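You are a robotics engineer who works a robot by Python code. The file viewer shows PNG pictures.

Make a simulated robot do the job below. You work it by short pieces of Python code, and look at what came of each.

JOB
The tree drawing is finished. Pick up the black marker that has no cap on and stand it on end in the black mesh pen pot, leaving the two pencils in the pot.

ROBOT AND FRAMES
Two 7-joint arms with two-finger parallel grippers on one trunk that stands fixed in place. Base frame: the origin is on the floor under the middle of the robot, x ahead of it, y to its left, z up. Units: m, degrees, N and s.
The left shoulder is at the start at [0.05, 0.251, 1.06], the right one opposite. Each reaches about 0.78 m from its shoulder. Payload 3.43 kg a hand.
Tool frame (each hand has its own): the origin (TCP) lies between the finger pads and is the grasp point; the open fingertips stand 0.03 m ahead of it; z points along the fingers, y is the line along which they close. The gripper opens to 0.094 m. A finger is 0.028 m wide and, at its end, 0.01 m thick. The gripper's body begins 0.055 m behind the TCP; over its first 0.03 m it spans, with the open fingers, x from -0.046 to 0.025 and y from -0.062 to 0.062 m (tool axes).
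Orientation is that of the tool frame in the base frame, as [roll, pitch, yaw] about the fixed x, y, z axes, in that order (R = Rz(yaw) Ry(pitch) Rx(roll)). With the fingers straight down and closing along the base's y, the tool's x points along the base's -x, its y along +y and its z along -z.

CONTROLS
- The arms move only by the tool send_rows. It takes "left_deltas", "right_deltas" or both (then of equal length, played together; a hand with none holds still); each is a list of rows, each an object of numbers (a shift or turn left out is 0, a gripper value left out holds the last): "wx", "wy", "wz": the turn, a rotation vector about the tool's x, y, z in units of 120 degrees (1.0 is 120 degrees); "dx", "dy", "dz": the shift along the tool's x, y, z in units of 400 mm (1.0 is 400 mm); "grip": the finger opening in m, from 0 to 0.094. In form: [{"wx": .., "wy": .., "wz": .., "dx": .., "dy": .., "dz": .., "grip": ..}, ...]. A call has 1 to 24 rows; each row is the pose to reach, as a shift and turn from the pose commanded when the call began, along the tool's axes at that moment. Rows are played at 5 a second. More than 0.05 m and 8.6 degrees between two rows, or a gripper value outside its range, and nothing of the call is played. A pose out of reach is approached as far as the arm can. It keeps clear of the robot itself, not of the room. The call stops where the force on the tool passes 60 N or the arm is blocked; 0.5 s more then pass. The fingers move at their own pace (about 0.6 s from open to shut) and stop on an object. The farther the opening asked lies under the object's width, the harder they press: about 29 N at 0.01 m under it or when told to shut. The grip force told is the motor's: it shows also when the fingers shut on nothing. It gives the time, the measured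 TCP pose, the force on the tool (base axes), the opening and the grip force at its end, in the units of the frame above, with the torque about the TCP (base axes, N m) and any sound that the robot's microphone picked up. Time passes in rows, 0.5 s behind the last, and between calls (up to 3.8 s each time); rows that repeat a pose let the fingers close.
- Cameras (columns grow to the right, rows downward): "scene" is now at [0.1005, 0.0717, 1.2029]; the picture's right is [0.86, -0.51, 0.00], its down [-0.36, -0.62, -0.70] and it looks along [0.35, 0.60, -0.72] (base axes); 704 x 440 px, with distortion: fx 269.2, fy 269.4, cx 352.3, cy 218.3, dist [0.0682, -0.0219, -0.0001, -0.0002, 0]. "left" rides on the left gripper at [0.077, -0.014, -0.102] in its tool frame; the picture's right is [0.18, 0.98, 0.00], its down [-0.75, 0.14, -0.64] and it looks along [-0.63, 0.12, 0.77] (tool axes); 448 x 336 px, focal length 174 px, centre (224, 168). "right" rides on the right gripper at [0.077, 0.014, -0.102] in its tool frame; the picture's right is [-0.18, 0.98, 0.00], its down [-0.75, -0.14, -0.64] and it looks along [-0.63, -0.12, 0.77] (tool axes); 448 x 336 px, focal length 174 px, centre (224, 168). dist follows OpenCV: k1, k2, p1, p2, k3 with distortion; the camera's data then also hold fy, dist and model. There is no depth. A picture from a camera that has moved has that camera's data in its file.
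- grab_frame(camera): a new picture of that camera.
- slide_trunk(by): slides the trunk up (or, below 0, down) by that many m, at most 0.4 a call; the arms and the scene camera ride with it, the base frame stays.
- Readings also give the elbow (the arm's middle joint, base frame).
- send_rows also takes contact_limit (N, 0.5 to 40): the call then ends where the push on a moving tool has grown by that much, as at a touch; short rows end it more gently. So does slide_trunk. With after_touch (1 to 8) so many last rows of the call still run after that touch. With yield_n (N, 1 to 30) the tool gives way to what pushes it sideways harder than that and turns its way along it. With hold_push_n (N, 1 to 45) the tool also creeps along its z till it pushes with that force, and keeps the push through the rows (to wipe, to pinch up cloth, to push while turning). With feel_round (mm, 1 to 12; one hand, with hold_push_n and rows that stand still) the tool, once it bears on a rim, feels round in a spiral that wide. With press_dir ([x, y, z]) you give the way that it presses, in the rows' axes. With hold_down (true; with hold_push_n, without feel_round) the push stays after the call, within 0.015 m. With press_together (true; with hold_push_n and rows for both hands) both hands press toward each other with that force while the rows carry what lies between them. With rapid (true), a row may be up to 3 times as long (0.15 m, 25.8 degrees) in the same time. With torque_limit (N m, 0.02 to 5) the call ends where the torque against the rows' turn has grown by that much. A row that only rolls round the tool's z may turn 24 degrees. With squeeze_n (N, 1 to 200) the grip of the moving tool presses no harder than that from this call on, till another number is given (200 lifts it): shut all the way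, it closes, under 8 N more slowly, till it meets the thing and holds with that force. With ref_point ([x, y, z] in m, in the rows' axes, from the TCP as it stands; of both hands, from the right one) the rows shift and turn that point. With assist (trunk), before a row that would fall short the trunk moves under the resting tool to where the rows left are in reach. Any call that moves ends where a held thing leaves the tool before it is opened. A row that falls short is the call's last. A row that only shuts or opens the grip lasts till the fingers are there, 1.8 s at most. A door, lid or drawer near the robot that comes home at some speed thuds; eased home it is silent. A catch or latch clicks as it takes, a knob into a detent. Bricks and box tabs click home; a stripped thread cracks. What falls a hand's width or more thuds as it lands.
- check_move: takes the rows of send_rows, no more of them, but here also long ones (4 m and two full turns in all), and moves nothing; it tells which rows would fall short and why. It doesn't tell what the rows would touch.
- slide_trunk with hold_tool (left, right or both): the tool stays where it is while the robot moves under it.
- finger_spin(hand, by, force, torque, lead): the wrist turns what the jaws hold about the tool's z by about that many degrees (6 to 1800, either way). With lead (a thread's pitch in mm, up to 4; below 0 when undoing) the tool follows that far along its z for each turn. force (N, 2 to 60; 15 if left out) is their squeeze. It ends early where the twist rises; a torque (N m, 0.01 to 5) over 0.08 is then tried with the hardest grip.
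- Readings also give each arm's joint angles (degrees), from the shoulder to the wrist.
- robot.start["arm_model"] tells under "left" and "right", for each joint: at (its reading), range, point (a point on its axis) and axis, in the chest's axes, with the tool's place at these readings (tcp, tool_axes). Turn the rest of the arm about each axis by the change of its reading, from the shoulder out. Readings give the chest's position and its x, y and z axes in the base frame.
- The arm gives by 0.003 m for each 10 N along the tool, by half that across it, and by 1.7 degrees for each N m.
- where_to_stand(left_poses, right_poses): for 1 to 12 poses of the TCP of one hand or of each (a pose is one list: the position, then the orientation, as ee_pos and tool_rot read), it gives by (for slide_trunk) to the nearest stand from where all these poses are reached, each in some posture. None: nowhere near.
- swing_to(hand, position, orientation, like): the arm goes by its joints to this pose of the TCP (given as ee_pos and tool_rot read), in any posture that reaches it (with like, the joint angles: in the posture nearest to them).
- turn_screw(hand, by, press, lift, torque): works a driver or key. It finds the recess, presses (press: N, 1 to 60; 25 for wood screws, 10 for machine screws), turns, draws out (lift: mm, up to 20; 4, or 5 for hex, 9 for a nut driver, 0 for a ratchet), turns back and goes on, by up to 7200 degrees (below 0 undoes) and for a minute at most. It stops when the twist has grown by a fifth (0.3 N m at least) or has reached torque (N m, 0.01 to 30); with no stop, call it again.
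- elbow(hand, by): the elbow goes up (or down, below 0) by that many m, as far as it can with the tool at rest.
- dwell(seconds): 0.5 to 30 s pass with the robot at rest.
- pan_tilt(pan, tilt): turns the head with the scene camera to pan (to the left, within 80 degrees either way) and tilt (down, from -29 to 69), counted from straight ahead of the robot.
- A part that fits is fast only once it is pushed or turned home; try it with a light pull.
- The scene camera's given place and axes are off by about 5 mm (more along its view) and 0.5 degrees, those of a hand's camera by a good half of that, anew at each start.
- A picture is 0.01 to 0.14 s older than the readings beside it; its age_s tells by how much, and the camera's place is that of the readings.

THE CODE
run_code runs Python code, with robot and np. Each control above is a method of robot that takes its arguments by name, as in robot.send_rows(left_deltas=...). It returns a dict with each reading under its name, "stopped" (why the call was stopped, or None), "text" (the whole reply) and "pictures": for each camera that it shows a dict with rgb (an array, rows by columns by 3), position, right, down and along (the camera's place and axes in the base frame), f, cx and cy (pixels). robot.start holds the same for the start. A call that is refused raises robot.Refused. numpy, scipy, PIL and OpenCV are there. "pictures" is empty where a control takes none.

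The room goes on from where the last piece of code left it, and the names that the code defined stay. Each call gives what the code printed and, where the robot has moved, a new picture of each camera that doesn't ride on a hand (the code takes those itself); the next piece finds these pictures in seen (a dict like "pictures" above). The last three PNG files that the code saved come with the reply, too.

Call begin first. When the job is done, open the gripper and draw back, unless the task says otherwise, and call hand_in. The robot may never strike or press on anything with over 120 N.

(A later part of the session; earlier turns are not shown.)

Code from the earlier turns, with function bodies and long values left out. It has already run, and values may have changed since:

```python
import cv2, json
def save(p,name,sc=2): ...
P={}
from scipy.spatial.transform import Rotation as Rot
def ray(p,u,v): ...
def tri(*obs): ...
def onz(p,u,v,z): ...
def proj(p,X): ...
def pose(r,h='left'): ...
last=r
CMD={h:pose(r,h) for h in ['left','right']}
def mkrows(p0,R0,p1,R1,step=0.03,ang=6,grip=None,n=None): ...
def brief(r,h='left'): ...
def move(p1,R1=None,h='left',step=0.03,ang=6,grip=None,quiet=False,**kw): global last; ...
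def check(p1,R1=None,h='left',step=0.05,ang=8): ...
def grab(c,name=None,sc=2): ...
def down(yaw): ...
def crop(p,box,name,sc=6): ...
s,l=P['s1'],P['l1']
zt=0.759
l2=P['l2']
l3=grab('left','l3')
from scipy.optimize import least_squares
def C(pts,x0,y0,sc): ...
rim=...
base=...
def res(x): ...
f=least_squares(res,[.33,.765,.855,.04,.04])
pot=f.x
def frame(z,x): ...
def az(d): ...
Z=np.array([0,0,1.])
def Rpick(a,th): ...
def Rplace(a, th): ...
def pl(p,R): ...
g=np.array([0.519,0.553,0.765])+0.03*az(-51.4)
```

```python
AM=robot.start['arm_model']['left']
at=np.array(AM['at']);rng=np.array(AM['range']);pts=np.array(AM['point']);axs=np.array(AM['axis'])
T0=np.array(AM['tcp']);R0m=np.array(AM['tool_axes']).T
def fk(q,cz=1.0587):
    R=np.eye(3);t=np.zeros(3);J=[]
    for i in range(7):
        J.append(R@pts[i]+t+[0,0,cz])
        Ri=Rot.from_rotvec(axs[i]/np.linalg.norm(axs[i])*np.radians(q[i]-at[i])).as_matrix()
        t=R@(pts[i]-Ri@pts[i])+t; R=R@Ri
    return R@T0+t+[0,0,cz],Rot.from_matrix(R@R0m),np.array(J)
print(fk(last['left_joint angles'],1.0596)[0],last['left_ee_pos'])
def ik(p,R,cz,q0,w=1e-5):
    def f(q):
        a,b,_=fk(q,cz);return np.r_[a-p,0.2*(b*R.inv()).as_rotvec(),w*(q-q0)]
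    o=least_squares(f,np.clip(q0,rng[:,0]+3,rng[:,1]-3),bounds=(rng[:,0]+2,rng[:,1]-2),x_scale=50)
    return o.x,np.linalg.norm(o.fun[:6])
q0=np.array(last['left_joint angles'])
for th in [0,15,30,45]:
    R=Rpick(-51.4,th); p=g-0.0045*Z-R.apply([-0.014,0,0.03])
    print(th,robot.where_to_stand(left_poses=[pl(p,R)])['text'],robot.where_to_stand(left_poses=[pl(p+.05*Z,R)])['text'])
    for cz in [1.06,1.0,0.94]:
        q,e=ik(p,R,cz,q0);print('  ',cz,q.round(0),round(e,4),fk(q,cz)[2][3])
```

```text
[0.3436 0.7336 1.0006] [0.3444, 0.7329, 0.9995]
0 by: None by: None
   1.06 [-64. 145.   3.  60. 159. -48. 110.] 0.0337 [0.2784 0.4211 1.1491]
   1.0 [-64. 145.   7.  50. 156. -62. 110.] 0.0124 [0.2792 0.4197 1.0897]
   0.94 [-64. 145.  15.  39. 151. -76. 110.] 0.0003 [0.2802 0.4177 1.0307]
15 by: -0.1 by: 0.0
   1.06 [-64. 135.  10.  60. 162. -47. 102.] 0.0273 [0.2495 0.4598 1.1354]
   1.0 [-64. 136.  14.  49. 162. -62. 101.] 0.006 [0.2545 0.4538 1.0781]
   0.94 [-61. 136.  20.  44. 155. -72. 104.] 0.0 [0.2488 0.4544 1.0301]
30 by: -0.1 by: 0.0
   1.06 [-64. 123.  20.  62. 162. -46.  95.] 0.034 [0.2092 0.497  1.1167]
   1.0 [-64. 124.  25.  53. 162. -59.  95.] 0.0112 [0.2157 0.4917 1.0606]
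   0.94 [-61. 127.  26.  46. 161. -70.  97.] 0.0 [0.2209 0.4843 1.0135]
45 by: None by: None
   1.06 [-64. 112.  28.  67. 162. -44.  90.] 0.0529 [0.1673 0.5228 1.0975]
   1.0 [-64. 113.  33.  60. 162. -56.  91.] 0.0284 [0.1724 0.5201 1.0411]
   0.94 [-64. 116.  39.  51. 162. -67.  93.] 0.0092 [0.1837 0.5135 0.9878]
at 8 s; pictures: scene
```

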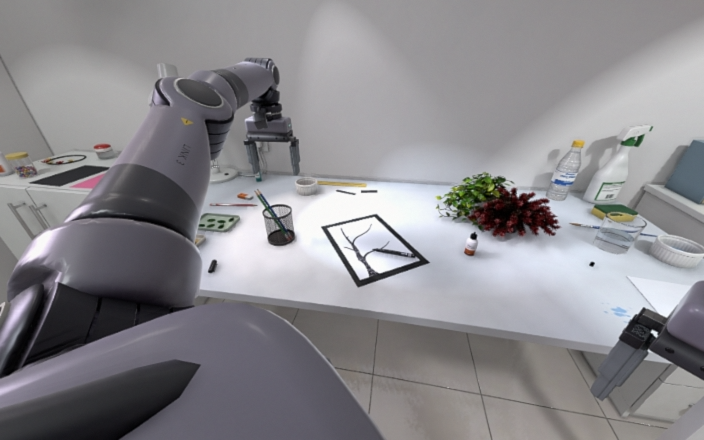

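```python
rs=np.random.RandomState(0)
def sols(p,R,cz,n=25):
    out=[]
    for i in range(n):
        q,e=ik(p,R,cz,rs.uniform(rng[:,0],rng[:,1]),w=1e-6)
        if e<0.001: out.append(q)
    return sorted(out,key=lambda q:q[0])
for th in [35,40]:
    R=Rpick(-51.4,th); p=g-0.0045*Z-R.apply([-0.014,0,0.03])
    print(th,robot.where_to_stand(left_poses=[pl(p,R)])['text'],robot.where_to_stand(left_poses=[pl(p+.05*Z,R)])['text'])
R=Rpick(-51.4,35); p=g-0.0045*Z-R.apply([-0.014,0,0.03])
for q in sols(p,R,0.94): print(q.round(0),fk(q,.94)[2][3])
print('place')
R=Rplace(55,35); p=np.array([0.353,0.77,0.86])-R.apply([-0.014,0,0.03])
for q in sols(p,R,1.0): print(q.round(0),fk(q,1.0)[2][3])
```

```text
35 by: -0.1 by: -0.1
40 by: -0.1 by: -0.1
[-64. 123.  34.  45. 160. -71.  96.] [0.2107 0.4951 1.0003]
[-63. 123.  31.  45. 162. -70.  95.] [0.2119 0.4937 1.0028]
[-60. 127.  19.  45.  -6.  69. -89.] [0.2202 0.484  1.0161]
[-59. 130.  10.  45.   3.  69. -93.] [0.2274 0.4756 1.0243]
[  61.   47.   -3.   45. -118.  104.  -72.] [0.2378 0.4679 0.8579]
[  64.   35.   25.   45.   28. -113.   99.] [0.2728 0.4284 0.8511]
[  64.   35.   25.   45. -152.  113.  -81.] [0.2728 0.4284 0.8511]
[ 68.  58. -39.  45. -88.  92. -69.] [0.2106 0.4978 0.8916]
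[ 69.  59. -42.  45.  94. -91. 111.] [0.209  0.4996 0.8954]
[ 71.  60. -48.  45. -82.  89. -69.] [0.2067 0.5019 0.9012]
[ 72.  60. -50.  45. -81.  89. -69.] [0.2061 0.5026 0.903 ]
[  85.   20.   78.   45.  -43. -110.   72.] [0.3228 0.3702 0.9206]
[ 86.  64. -79.  45. -63.  82. -71.] [0.1999 0.5089 0.9323]
[  87.   19.   82.   45.  -49. -108.   71.] [0.324  0.3687 0.9299]
[ 90.  64. -87.  45. -59.  80. -72.] [0.1994 0.5093 0.9405]
[ 95.  64. -97.  45. -53.  78. -74.] [0.1993 0.5092 0.9504]
[  96.   19.   99.   45.  110.  101. -113.] [0.323  0.369  0.9641]
[  97.   20.  101.   45.  -72. -100.   66.] [0.3222 0.3698 0.9685]
[ 116.   57. -145.   45.  -21.   71.  -84.] [0.2101 0.4958 0.999 ]
place
[ -59.   67.   67.   98. -141.   58. -128.] [-0.0297  0.533   0.9436]
[-44.  64.  59.  98.  36. -62.  45.] [-0.0221  0.5267  0.9114]
[-40.  63.  57.  98.  35. -63.  43.] [-0.0188  0.5242  0.9016]
[-26. 142. -53.  98. 161.  19.  15.] [0.1601 0.4489 1.1943]
[-26. 141. -53.  98. 162.  19.  14.] [0.1587 0.4496 1.1944]
[-18. 136. -51.  98.  -1. -18. 169.] [0.1249 0.4675 1.1912]
[-16.  54.  51.  98.  28. -72.  29.] [0.0168 0.5009 0.8404]
[ -12.   52.   50.   98. -154.   73. -155.] [0.0277 0.4943 0.8286]
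[  -8.  131.  -50.   98. -162.   19.  -39.] [0.0887 0.486  1.1797]
[ -7. 130. -50.  98.  20. -20. 138.] [0.0854 0.4877 1.1782]
[   7.  124.  -52.   98. -145.   25.  -69.] [0.0439 0.508  1.1515]
[ 21.  33.  56.  98.   5. -82.  -6.] [0.1485 0.4263 0.7795]
[  27.  116.  -58.   98. -138.   33.  -89.] [0.0059 0.5254 1.1088]
[ 29.  29.  59.  98.  -0. -82. -13.] [0.1803 0.4096 0.7834]
[ 54.  18.  72.  98. 162.  78. 141.] [0.2766 0.362  0.8408]
[ 65.  15.  79.  98. -25. -74. -50.] [0.3067 0.3489 0.8836]
[ 80.  14.  88.  98. 147.  66. 115.] [0.3303 0.341  0.9513]
[  99.  110. -101.   98. -138.   52. -120.] [-0.0326  0.5372  0.9825]
[114.  19. 110.  98. 136.  44.  83.] [0.3039 0.3659 1.1065]
[119.  21. 112.  98. 136.  41.  77.] [0.2909 0.3742 1.1258]
[165.  45. 129.  98.   6. -18. 159.] [0.1121 0.4741 1.1882]
at 8 s; pictures: scene
```

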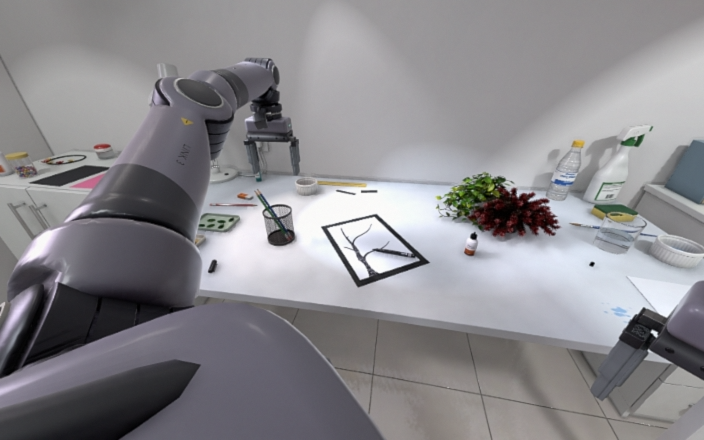

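```python
move([0.42,0.52,1.03],down(0))
TH=40
Rg=Rpick(-51.4,TH)
pA=np.array([0.48,0.52,1.0])
q,e=ik(pA,Rg,1.06,np.array([95,64,-97,60,127,-78,106.]));print(q.round(0),e,fk(q,1.06)[2][3])
try:
    last=robot.swing_to(hand='left',position=pA.tolist(),orientation=pl(pA,Rg)[3:],like=q.tolist());brief(last);CMD['left']=(pA,Rg)
except robot.Refused as ex: print(ex)
l4=grab('left','l4')
```

```text
{'stopped': None, 'clock': 10.3, 'ee_pos': [0.4206, 0.519, 1.0294], 'tool_rot': [179.8, -0.1, 179.7], 'wrist_force': [-0.2, 0.9, -0.2], 'moment': [-0.01, 0.01, -0.03], 'gripper_width': 0.0939, 'grip_force': 0.0, 'joint angles': [-23.1, 123.7, 18.8, 76.2, 121.5, -90.1, -1.7], 'elbow': [0.1357, 0.4939, 1.2085], "left joints allow a turn about the tool's z of": [170.0, -190.0], 'chest position': [0.0005, -0.0002, 1.0585]}
  > left joints allow a turn about the tool's z of: [170.0, -190.0]
[105.  77. -92.  65. 123. -84. 119.] 1.076119435510813e-06 [0.1335 0.5367 1.0821]
{'stopped': None, 'clock': 15.2, 'ee_pos': [0.4809, 0.5187, 1.0022], 'tool_rot': [179.8, -40.0, -51.6], 'wrist_force': [0.0, -0.1, 0.2], 'moment': [0.04, 0.08, -0.02], 'gripper_width': 0.0939, 'grip_force': 0.1, 'joint angles': [89.4, 77.0, -73.5, 65.7, 118.5, -85.2, 119.4], 'elbow': [0.1371, 0.5373, 1.0765], 'chest position': [0.0011, -0.0004, 1.0743]}
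at 15 s; pictures: scene, left.png
```

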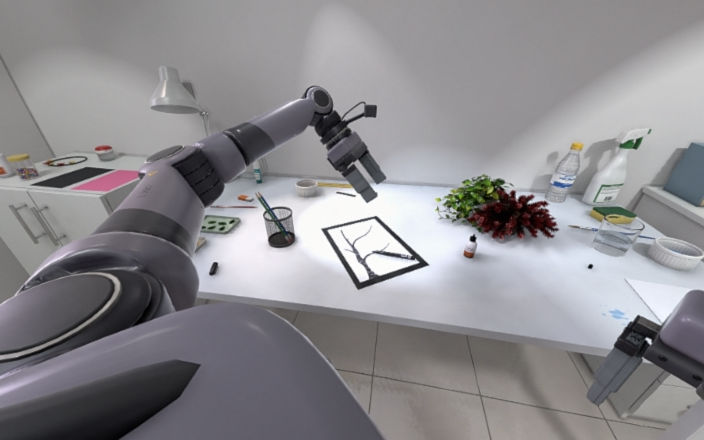

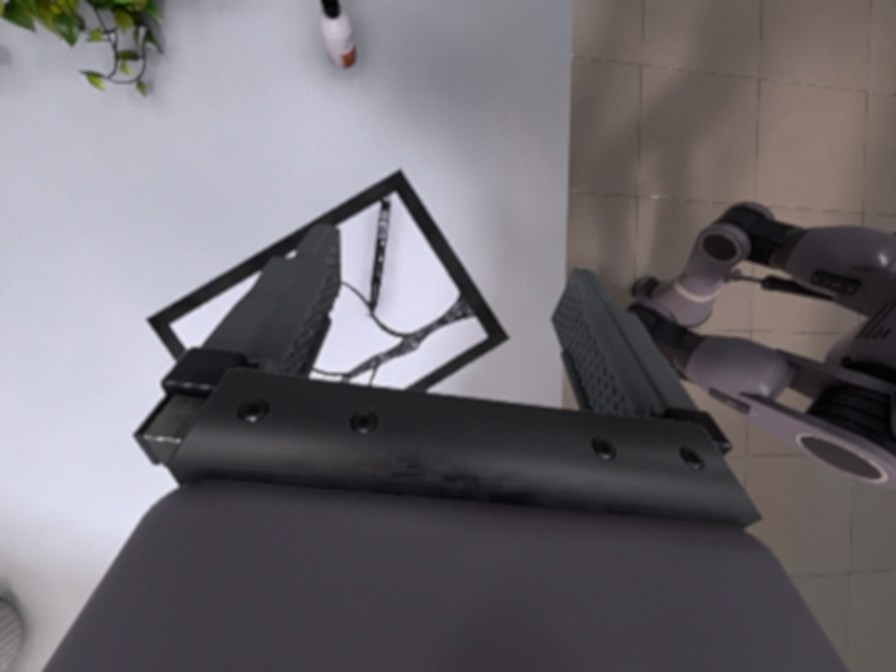

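```python
last=robot.slide_trunk(by=-0.12);brief(last)
CMD['left']=(pose(last)[0],Rg); CMD['right']=pose(last,'right')
check([0.532,0.536,0.86],Rg)
move([0.532,0.536,0.86],Rg)
l5=grab('left','l5'); crop(l5,(170,60,290,200),'a.png',7)
```

```text
{'stopped': None, 'clock': 17.2, 'ee_pos': [0.48, 0.5198, 0.8814], 'tool_rot': [179.9, -40.0, -51.6], 'wrist_force': [-1.3, -0.2, -0.6], 'moment': [0.01, 0.01, -0.01], 'gripper_width': 0.0939, 'grip_force': 0.0, 'joint angles': [89.3, 77.1, -73.6, 65.8, 118.6, -85.0, 119.3], 'elbow': [0.1383, 0.5371, 0.9577], 'chest position': [-0.0002, -0.0008, 0.9524]}
every row is in reach
{'stopped': None, 'clock': 18.1, 'ee_pos': [0.5322, 0.5378, 0.8591], 'tool_rot': [179.7, -40.0, -51.7], 'wrist_force': [-0.9, -0.4, 0.2], 'moment': [-0.03, -0.03, 0.0], 'gripper_width': 0.0939, 'grip_force': 0.2, 'joint angles': [89.1, 63.3, -73.3, 42.6, 116.0, -87.7, 109.3], 'elbow': [0.2013, 0.5088, 0.9575], "left joints allow a turn about the tool's z of": [280.0, -60.0], 'chest position': [-0.0003, -0.0008, 0.9524]}
  > left joints allow a turn about the tool's z of: [280.0, -60.0]
at 18 s; pictures: scene, left.png, a.png
```

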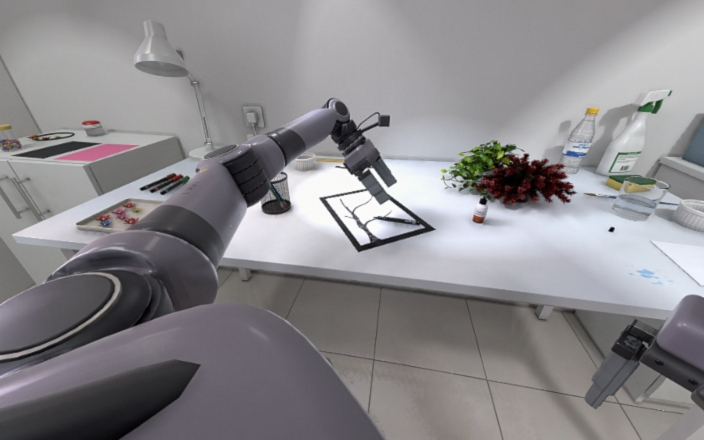

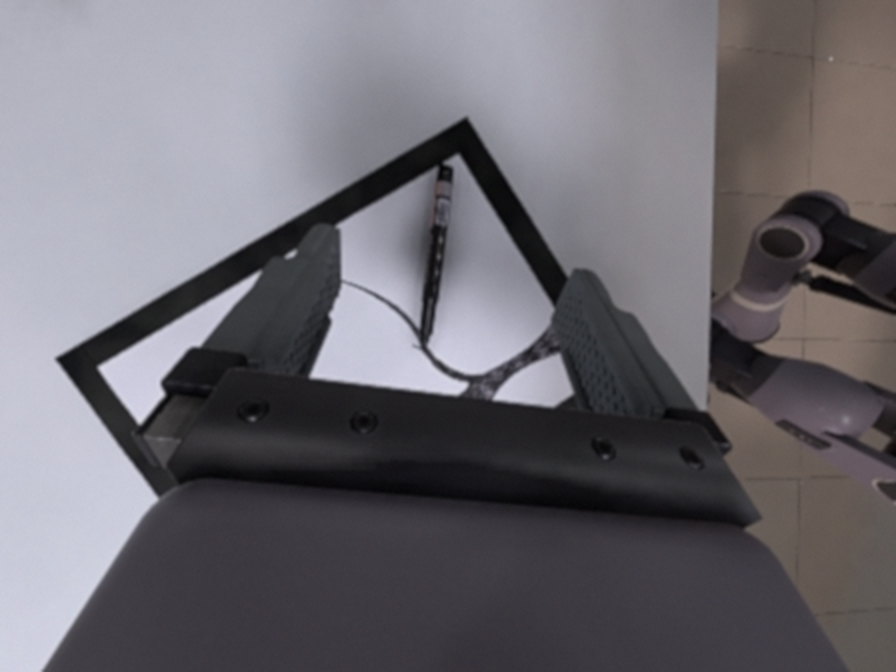

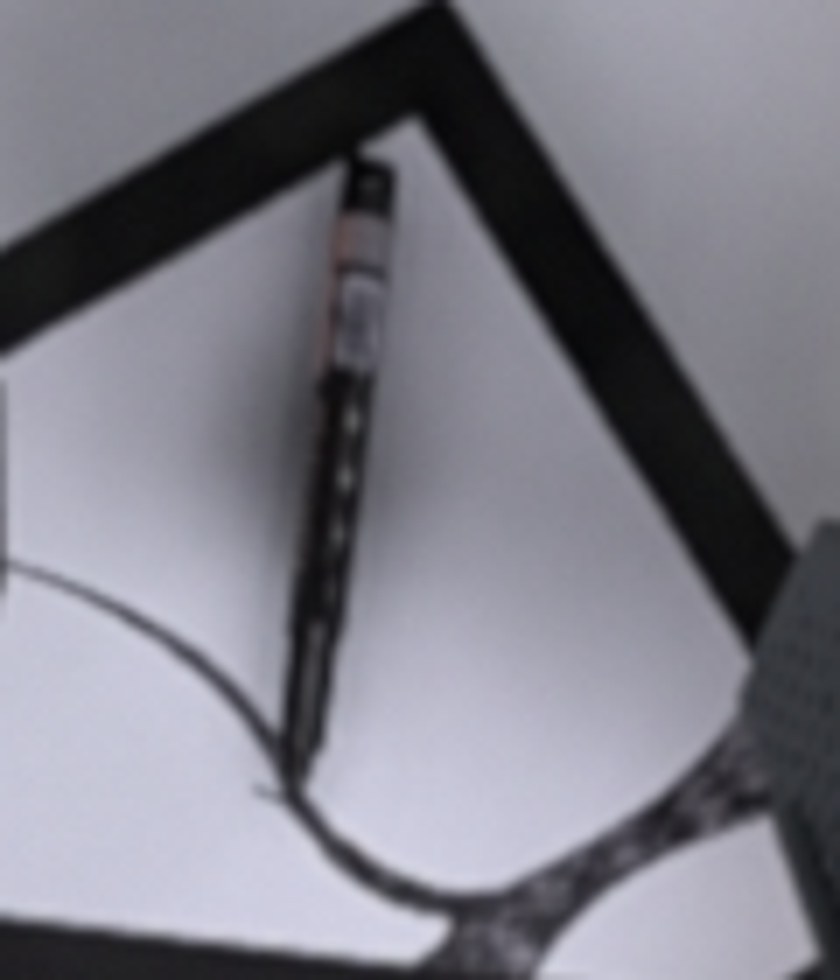

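```python
print('corner',tri((l5,170+440/7,60-6/7),(l4,200,84.5),(l2,37/2,67/2),(l,199,146.5)))
print('corner',tri((l5,55/2,359/2),(l4,147/2,319/2),(l3,200/2,289/2)))
for n,(u,v) in dict(butt=(370,158),bl=(343,200),br=(393,208),ml=(308,500),mr=(358,505),shoulder=(315,635),neck=(302,750),tip=(293,800)).items(): print(n,onz(l5,170+u/7,60+v/7,0.764))
move([0.532,0.536,0.825],Rg,grip=0.034,step=0.01)
l6=grab('left','l6'); crop(l6,(160,50,300,200),'a.png',7)
s2=grab('scene','s2'); crop(s2,(330,150,450,250),'b.png',8)
```

```text
corner (array([0.6174, 0.4222, 0.7495]), [0.0032, 0.0055, 0.0043, 0.0048])
corner (array([0.6744, 0.7133, 0.747 ]), [0.0018, 0.0018, 0.0016])
butt [0.5998 0.4573 0.764 ]
bl [0.5975 0.4663 0.764 ]
br [0.5904 0.4603 0.764 ]
ml [0.562  0.5089 0.764 ]
mr [0.5552 0.5027 0.764 ]
shoulder [0.5433 0.5249 0.764 ]
neck [0.5296 0.5412 0.764 ]
tip [0.5241 0.5487 0.764 ]
{'stopped': None, 'clock': 19.2, 'ee_pos': [0.5333, 0.5345, 0.824], 'tool_rot': [179.9, -40.0, -51.2], 'wrist_force': [0.2, -0.4, 0.1], 'moment': [0.01, -0.02, 0.01], 'gripper_width': 0.0337, 'grip_force': 0.2, 'joint angles': [83.3, 64.7, -72.6, 45.3, 117.9, -83.1, 108.0], 'elbow': [0.1948, 0.5136, 0.9408], "left joints allow a turn about the tool's z of": [280.0, -60.0], 'chest position': [-0.0001, -0.0008, 0.9524]}
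  > left joints allow a turn about the tool's z of: [280.0, -60.0]
at 19 s; pictures: scene, a.png, scene.png, b.png
```

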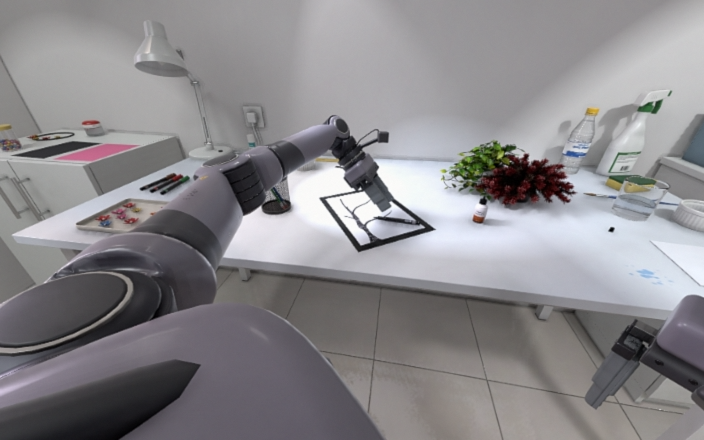

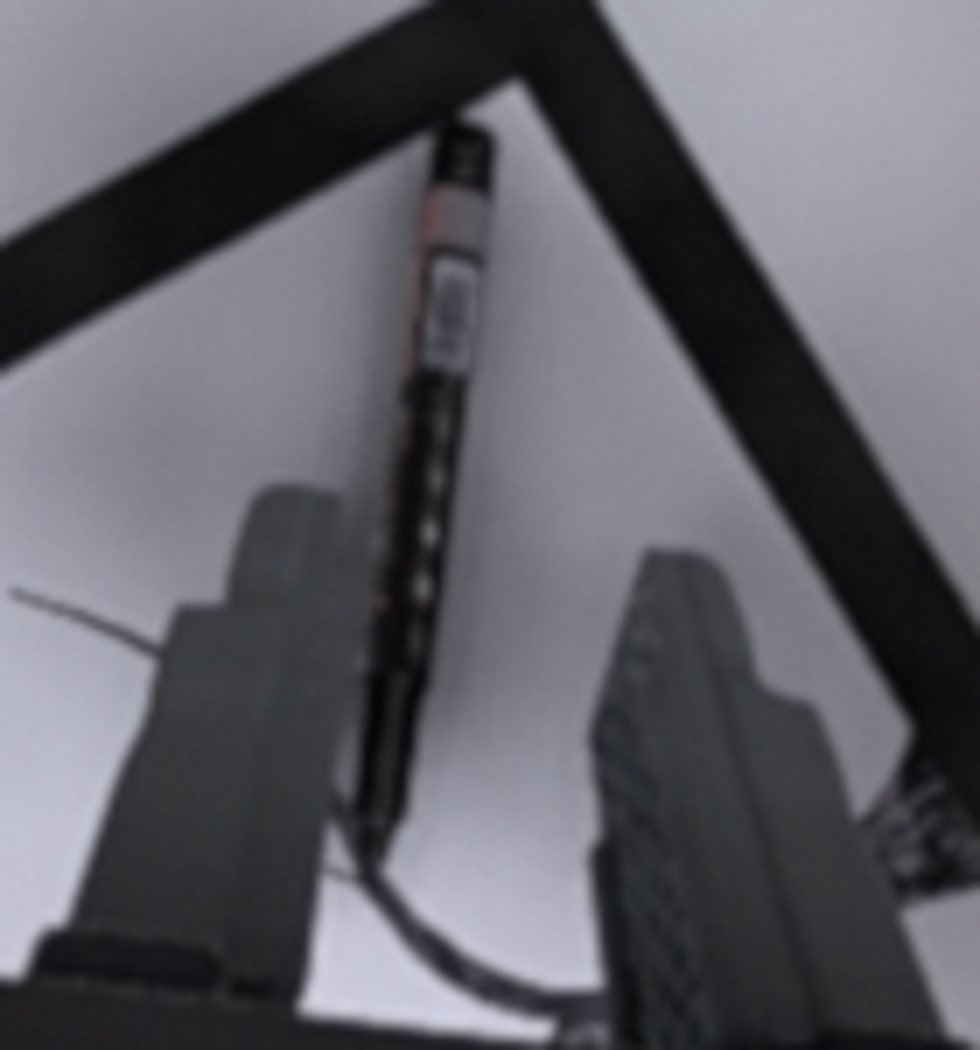

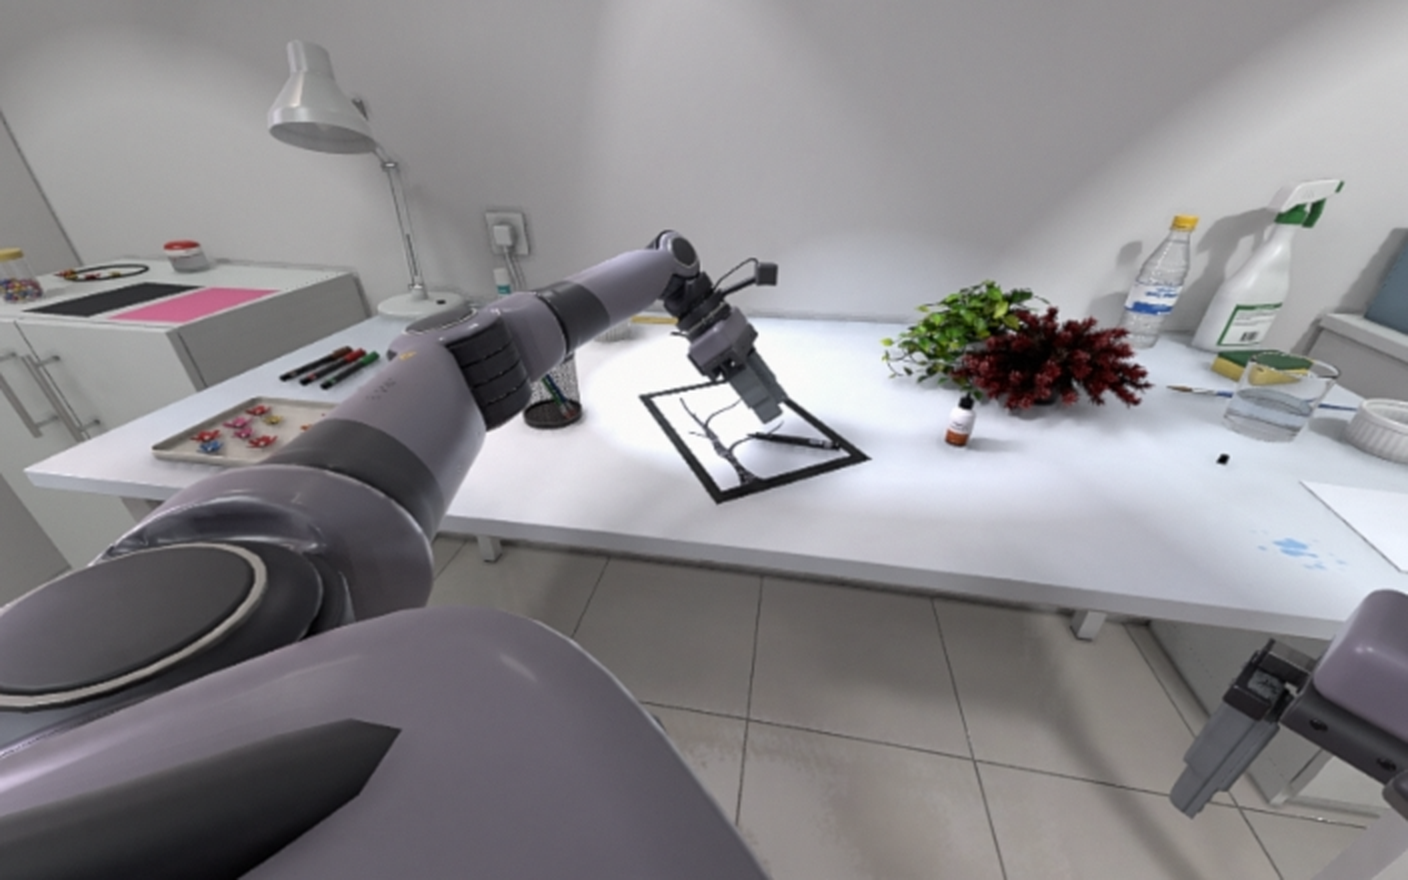

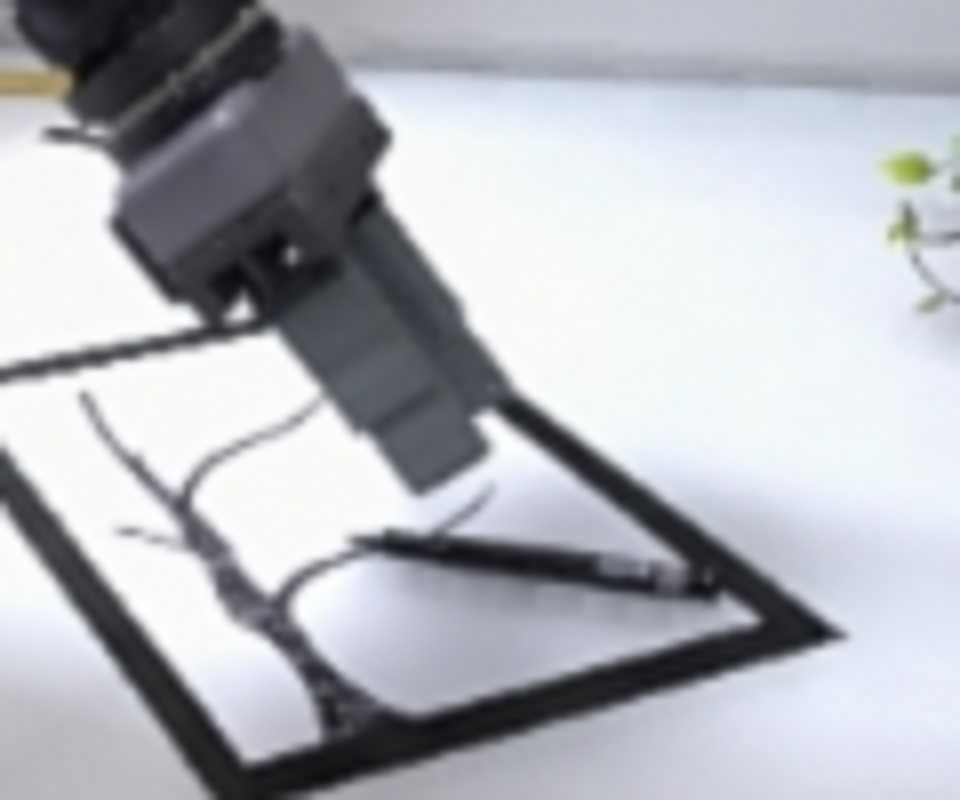

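```python
def toolpt(r,v):
    p,R=pose(r);return p+R.apply(v)
r6=last
for v,uv in [([.014,-.0168,.03],(345,497)),([.014,.0168,.03],(645,550)),([-.014,.0168,.03],(590,740))]:
    print((proj(l6,toolpt(r6,v))-[160,50])*7,uv)
# refine corners as line intersections of dark border
def refine(p,u,v,w=4):
    g=cv2.cvtColor(p['rgb'],cv2.COLOR_RGB2GRAY).astype(np.float32)
    c=np.array([[[u-.5,v-.5]]],np.float32)
    cv2.cornerSubPix(g,c,(w,w),(-1,-1),(3,50,0.001));return c[0,0]+.5
OBS={'c1':{'left':(253,156),'l1':(233,41.5),'l4':(254.5,169),'s1':(358.5,287),'s2':(359.5,251.5)},
 'c2':{'l1':(199,146.5),'l2':(18.5,33.5),'l4':(200,84.5),'l5':(233,58.5),'s1':(429.5,262.5),'s2':(436,229.5)},
 'c3':{'l1':(365.5,111),'l2':(194.5,137.5),'l3':(177.5,118),'s1':(321,227.5),'s2':(319.5,198)},
 'c4':{'l3':(100,144.5),'l4':(73.5,159.5),'l5':(27.5,179.5),'s1':(376.5,214.3)}}
for k in OBS:
    for c in OBS[k]:
        q=refine(P[c],*OBS[k][c],w=3 if c[0]=='l' else 2); print(k,c,q-OBS[k][c]); 
        if np.linalg.norm(q-OBS[k][c])<2: OBS[k][c]=tuple(q)
def corr(p,x):
    M=np.c_[p['right'],p['down'],p['along']];M2=M@Rot.from_rotvec(x[3:6]).as_matrix()
    q=dict(p);q['position']=np.array(p['position'])+M@x[:3];q['right'],q['down'],q['along']=M2.T;return q
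def res(x):
    out=[]
    for i,k in enumerate(OBS):
        X=[x[13+2*i],x[14+2*i],x[12]]
        for c,uv in OBS[k].items():
            out+=list((proj(corr(P[c],x[:6] if c[0]=='l' else x[6:12]),X)-uv)/0.6)
    for v,uv in [([.014,-.0168,.03],(345,497)),([.014,.0168,.03],(645,550))]:
        d=proj(corr(l6,x[:6]),toolpt(r6,v))-(np.array(uv)/7+[160,50]); out+=[d[0]/.7,d[1]/1.5]
    out+=list(x[:3]/.003)+list(x[3:6]/.005)+list(x[6:9]/.005)+list(x[9:12]/.009)
    return out
f=least_squares(res,np.r_[np.zeros(12),.755,.4,.46,.61,.43,.46,.75,.67,.71]);print(f.x,np.std(f.fun));print(np.sqrt(np.diag(np.linalg.inv(f.jac.T@f.jac))))
CAL=f.x.copy(); zt=CAL[12]
def cl(p): return corr(p,CAL[:6])
def cs(p): return corr(p,CAL[6:12])
for n,(u,v) in dict(butt=(467,122),shoulder=(397,685),neck=(381,820),tip=(368,880)).items(): print(n,onz(cl(l6),160+u/7,50+v/7,zt+.005))
for n,(u,v) in dict(butt=(370,158),shoulder=(315,635),neck=(302,750),tip=(293,800)).items(): print(n,onz(cl(l5),170+u/7,60+v/7,zt+.005))
print(onz(cs(s2),330+350/8,150+540/8,zt+.005),onz(cs(s2),330+720/8,150+587/8,zt+.005))
```

```text
[326.7068 495.5978] (345, 497)
[610.888  544.0914] (645, 550)
[554.6674 734.8578] (590, 740)
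c1 left [-0.2806 -0.8111]
c1 l1 [-0.1427  0.2229]
c1 l4 [0.2149 0.0694]
c1 s1 [-0.3893  0.7799]
c1 s2 [-0.8062  0.7725]
c2 l1 [-0.1299  0.1719]
c2 l2 [-0.523  -0.3962]
c2 l4 [0.1699 0.2277]
c2 l5 [0.283  0.0966]
c2 s1 [0.1446 0.5515]
c2 s2 [-0.342   0.2234]
c3 l1 [0.0974 0.181 ]
c3 l2 [0.4454 0.4953]
c3 l3 [0.3789 0.2198]
c3 s1 [ 0.2356 -0.0453]
c3 s2 [-0.121 -0.082]
c4 l3 [0.0106 0.7737]
c4 l4 [-0.2715  0.2057]
c4 l5 [ 0.1383 -0.16  ]
c4 s1 [-0.3524 -0.1394]
[-0.0022 -0.0006  0.0017 -0.0071 -0.0048 -0.0006  0.0035  0.0025  0.0041
 -0.0039  0.005   0.001   0.7508  0.4061  0.4597  0.6185  0.4239  0.4695
  0.7518  0.6738  0.7146] 0.7936419718119132
[0.0005 0.001  0.0016 0.0028 0.0021 0.0021 0.0031 0.0033 0.0031 0.0041
 0.004  0.0045 0.0021 0.0009 0.0008 0.001  0.0009 0.0012 0.001  0.0014
 0.0008]
butt [0.604  0.4572 0.7558]
shoulder [0.5467 0.5263 0.7558]
neck [0.5329 0.5428 0.7558]
tip [0.5274 0.5508 0.7558]
butt [0.6026 0.458  0.7558]
shoulder [0.5447 0.5272 0.7558]
neck [0.5307 0.5439 0.7558]
tip [0.5251 0.5516 0.7558]
[0.5255 0.5544 0.7558] [0.6038 0.4623 0.7558]
at 19 s; pictures: none, as the robot has not moved
```

```python
def cc(k): return cs(P[k]) if k[0]=='s' else cl(P[k])
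def res(x):
    out=[]
    for k,pts_ in rim.items():
        for u,v in pts_:
            q=onz(cc(k),u,v,x[2]); out.append((np.hypot(q[0]-x[0],q[1]-x[1])-x[3])*(0.4 if k=='s1' else 1))
    for k,pts_ in base.items():
        for u,v in pts_:
            q=onz(cc(k),u,v,zt+0.005); out.append(np.hypot(q[0]-x[0],q[1]-x[1])-x[4])
    return out
f=least_squares(res,[.33,.765,.855,.04,.04]);print(f.x,np.std(f.fun));pot=f.x
print('blue tip',tri((cc('l2'),200+630/8,85+692/8),(cc('l3'),190+622/7,50+715/7),(cc('s1'),230+222/8,175+118/8)))
print('blue eraser',tri((cc('l2'),200+250/8,85+228/8),(cc('l3'),190+210/7,50+245/7),(cc('s1'),230+488/8,175+505/8)))
print('green eraser',tri((cc('l2'),200+268/8,85+205/8),(cc('l3'),190+228/7,50+212/7),(cc('s1'),230+470/8,175+520/8)))
print('blue rim',onz(cc('l3'),190+462/7,50+535/7,pot[2]+.004),'green rim',onz(cc('l3'),190+495/7,50+500/7,pot[2]+.004))
A=-50.3; butt=np.array([0.6035,0.4575,zt]); Rg=Rpick(A,TH)
heel=butt-0.100*az(A)
pg=heel-Rg.apply([-0.014,0,0.03]);print(pg)
move(pg+0.014*Z,Rg,grip=0.028,step=0.006)
l7=grab('left','l7'); crop(l7,(160,40,300,190),'a.png',7);r7=last
s3=grab('scene','s3'); crop(s3,(330,160,450,260),'b.png',8)
```

```text
[0.3381 0.764  0.8429 0.04   0.0405] 0.0012066690203842041
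blue tip (array([0.3098, 0.8238, 0.8992]), [0.0012, 0.0011, 0.0002])
blue eraser (array([0.3575, 0.7374, 0.7594]), [0.0011, 0.0015, 0.0005])
green eraser (array([0.3495, 0.7338, 0.7582]), [0.0004, 0.0018, 0.0014])
blue rim [0.3274 0.7998 0.8469] green rim [0.3177 0.7956 0.8469]
[0.5342 0.541  0.7828]
{'stopped': None, 'clock': 20.5, 'ee_pos': [0.534, 0.5402, 0.7954], 'tool_rot': [179.9, -40.0, -50.5], 'wrist_force': [0.2, -0.2, -0.8], 'moment': [0.02, 0.01, 0.03], 'gripper_width': 0.0277, 'grip_force': 0.0, 'joint angles': [79.4, 64.1, -72.0, 43.4, 119.0, -80.5, 105.5], 'elbow': [0.1956, 0.5108, 0.9328], "left joints allow a turn about the tool's z of": [280.0, -70.0], 'chest position': [0.0, -0.0007, 0.9523]}
  > left joints allow a turn about the tool's z of: [280.0, -70.0]
at 21 s; pictures: scene, a.png, scene.png, b.png
```

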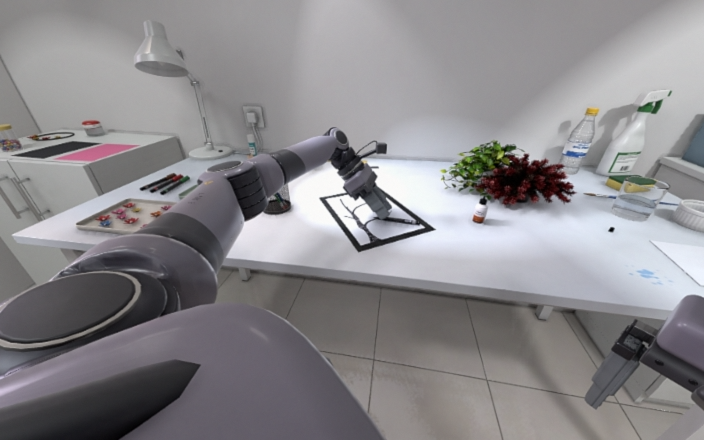

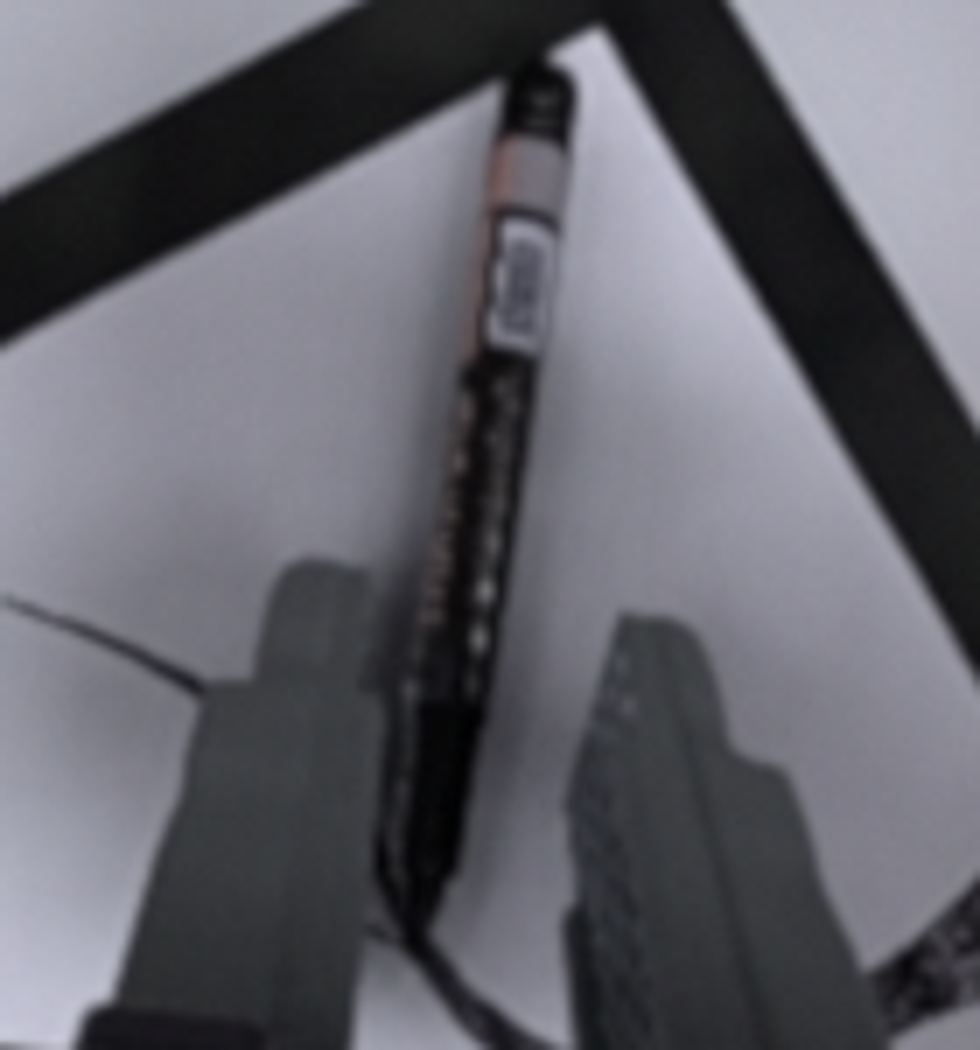

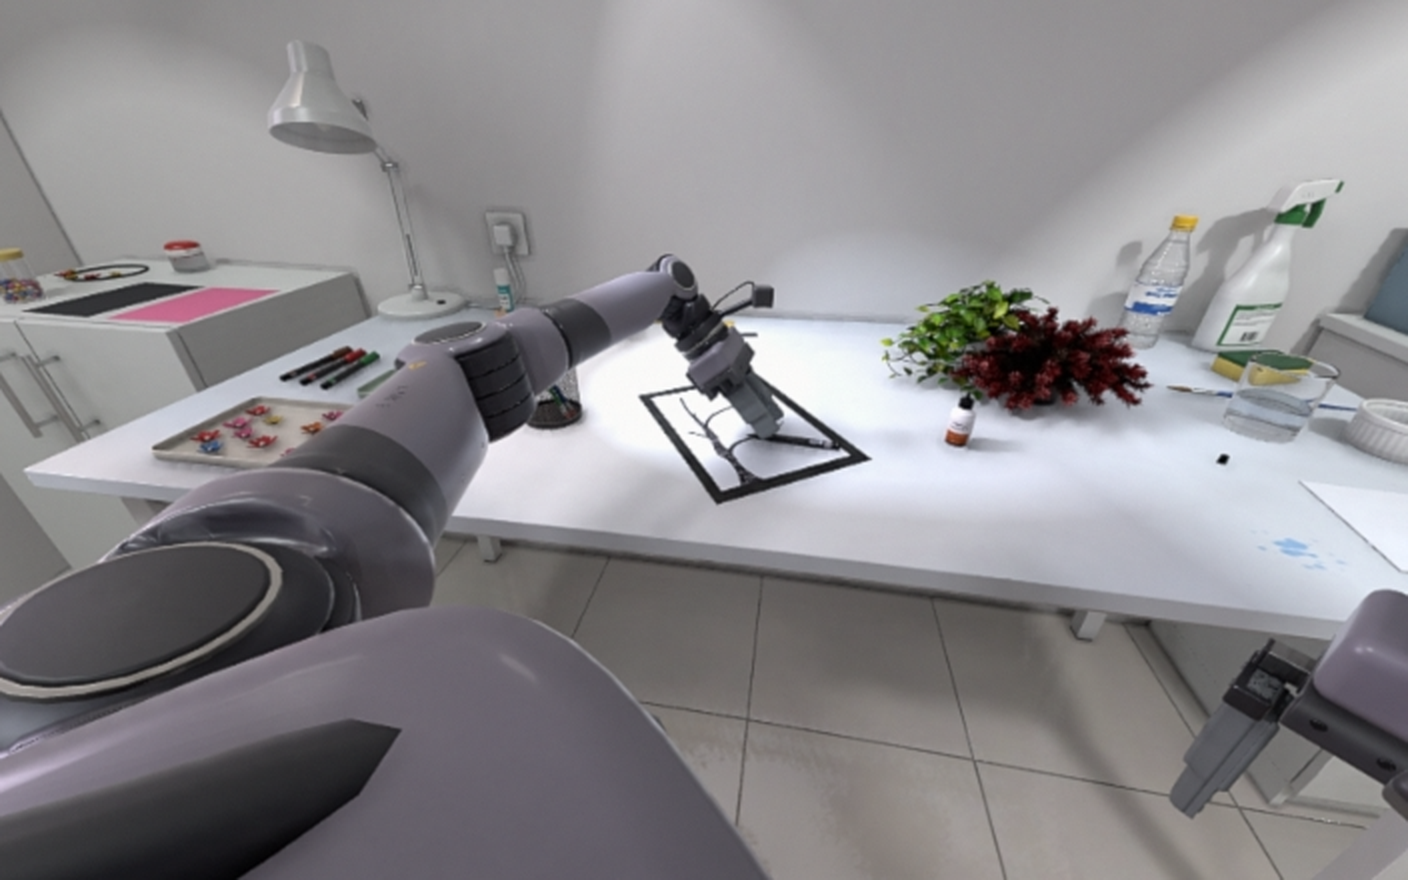

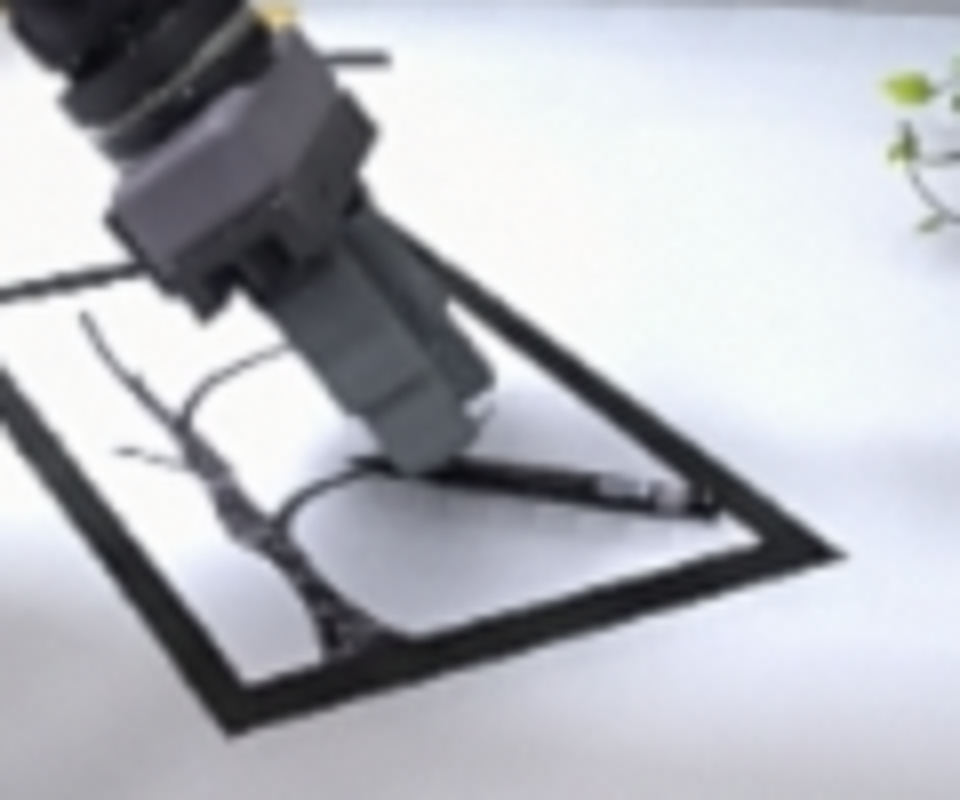

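```python
p7,R7=pose(r7)
for n,(u,v) in dict(butt=(542,62),shoulder=(450,708),neck=(432,870),tip=(418,940)).items():
    X=onz(cl(l7),160+u/7,40+v/7,zt+.005);print(n,X,R7.inv().apply(X-p7))
print('heel seen',proj(cl(l7),toolpt(r7,[-.014,.0138,.03]))*7-np.array([160,40])*7)
X=onz(cl(l7),160+440/7,40+790/7,zt+.005)
dy=R7.inv().apply(X-p7)[1];print(dy)
pg=pg+Rg.apply([0,dy,0])
move(pg+0.011*Z,Rg,quiet=True)
move(pg-0.006*Z,Rg,step=0.0015,contact_limit=2.5)
l8=grab('left','l8'); crop(l8,(160,30,300,180),'a.png',7);r8=last
```

```text
butt [0.6041 0.4585 0.7558] [ 0.057  -0.0023  0.0995]
shoulder [0.5476 0.5268 0.7558] [-0.0109 -0.002   0.0425]
neck [0.533  0.5434 0.7558] [-0.0278 -0.0013  0.0283]
tip [0.5272 0.5512 0.7558] [-0.0352 -0.0018  0.0221]
heel seen [564.0799 798.0587]
-0.0017704504883974985
DEVIATION [0.0012 0.0005 0.0058] 0.27515722492585537
{'stopped': "stopped in row 9 (left hand): the force on the tool changed by as much as was asked; the commanded pose now lies on the row's line, as far along as the tool got", 'clock': 23.4, 'ee_pos': [0.5367, 0.5427, 0.7826], 'tool_rot': [179.9, -40.0, -50.5], 'wrist_force': [0.2, 0.4, -0.3], 'moment': [0.02, -0.03, 0.03], 'gripper_width': 0.0277, 'grip_force': 0.1, 'joint angles': [77.9, 63.0, -71.6, 41.3, 119.4, -79.9, 103.7], 'elbow': [0.2019, 0.508, 0.9293], "left joints allow a turn about the tool's z of": [270.0, -70.0], 'chest position': [-0.0001, -0.0008, 0.9523]}
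  > left joints allow a turn about the tool's z of: [270.0, -70.0]
  > stopped in row 9 (left hand): the force on the tool changed by as much as was asked; the commanded pose now lies on the row's line, as far along as the tool got
at 23 s; pictures: scene, left.png, a.png
```

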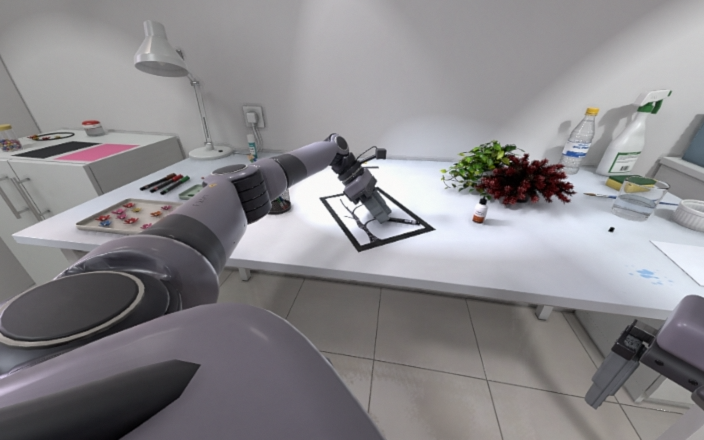

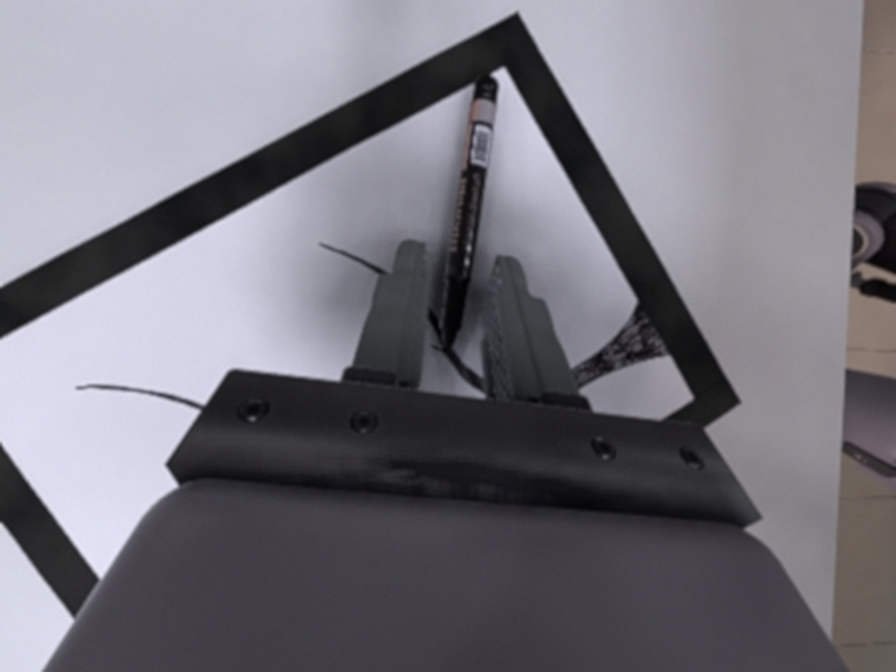

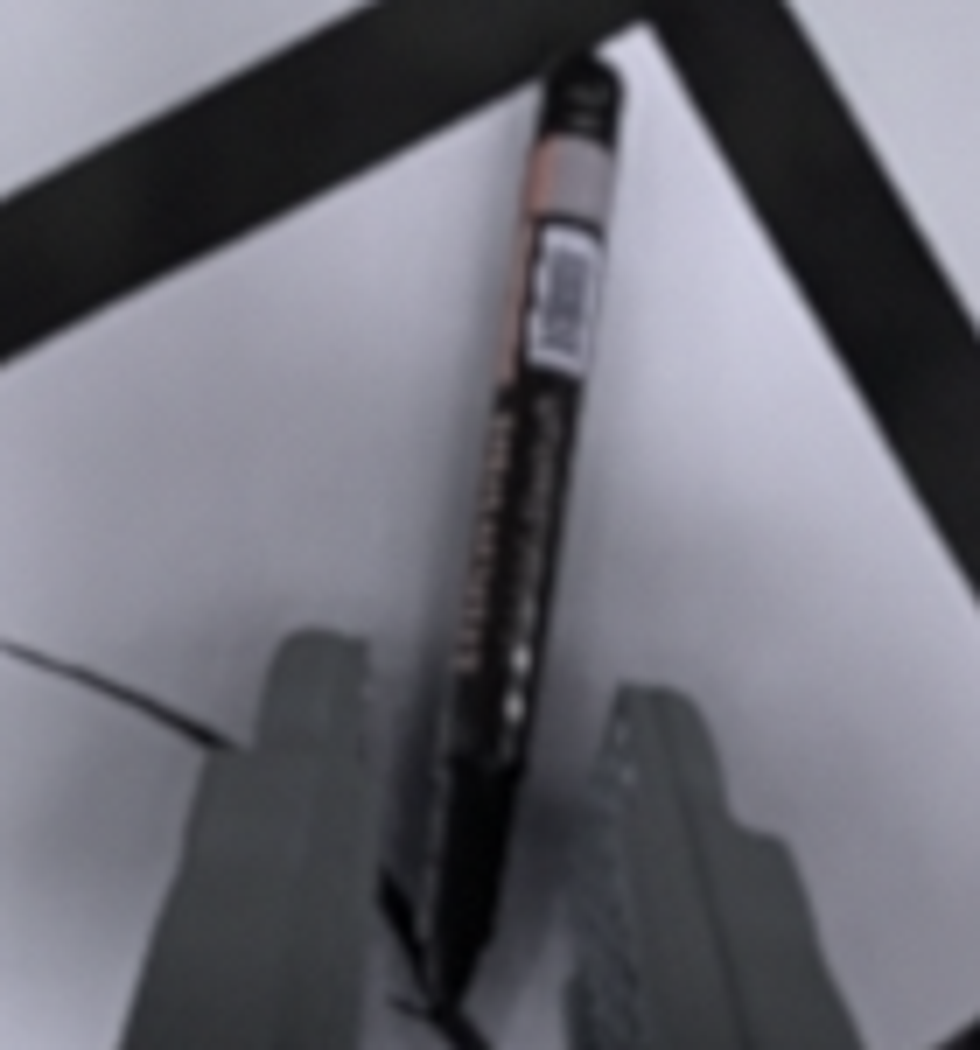

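```python
def grip(w,n=3,**kw):
    global last
    last=robot.send_rows(left_deltas=[{'grip':w}]*n,**kw);brief(last)
grip(0.0,n=6,squeeze_n=18)
l9=grab('left','l9'); crop(l9,(160,30,300,180),'a.png',7)
move(CMD['left'][0]+0.025*Z,step=0.004)
l10=grab('left','l10'); crop(l10,(160,30,300,180),'b.png',7)
s4=grab('scene','s4'); crop(s4,(330,160,450,260),'c.png',8)
```

```text
{'stopped': None, 'clock': 25.8, 'ee_pos': [0.5365, 0.5427, 0.783], 'tool_rot': [-179.9, -40.3, -50.4], 'wrist_force': [0.5, 0.6, 2.9], 'mean force': [0.02, 0.23, 1.53], 'moment': [-0.06, 0.02, 0.01], 'gripper_width': 0.0088, 'grip_force': 19.1, 'joint angles': [77.7, 63.1, -71.5, 41.4, 119.5, -79.8, 103.6], 'elbow': [0.2008, 0.5081, 0.9283], "left joints allow a turn about the tool's z of": [270.0, -70.0], 'chest position': [-0.0002, -0.0009, 0.9524]}
  > left joints allow a turn about the tool's z of: [270.0, -70.0]
{'stopped': None, 'clock': 27.6, 'ee_pos': [0.5365, 0.5405, 0.8082], 'tool_rot': [180.0, -40.1, -50.4], 'wrist_force': [-0.1, -0.3, 0.1], 'moment': [0.0, 0.02, -0.02], 'gripper_width': 0.0088, 'grip_force': 19.3, 'joint angles': [80.9, 63.4, -70.9, 42.1, 117.5, -82.3, 106.0], 'elbow': [0.1969, 0.5097, 0.9363], "left joints allow a turn about the tool's z of": [280.0, -60.0], 'chest position': [-0.0001, -0.0008, 0.9523]}
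  > left joints allow a turn about the tool's z of: [280.0, -60.0]
at 28 s; pictures: scene, b.png, scene.png, c.png
```

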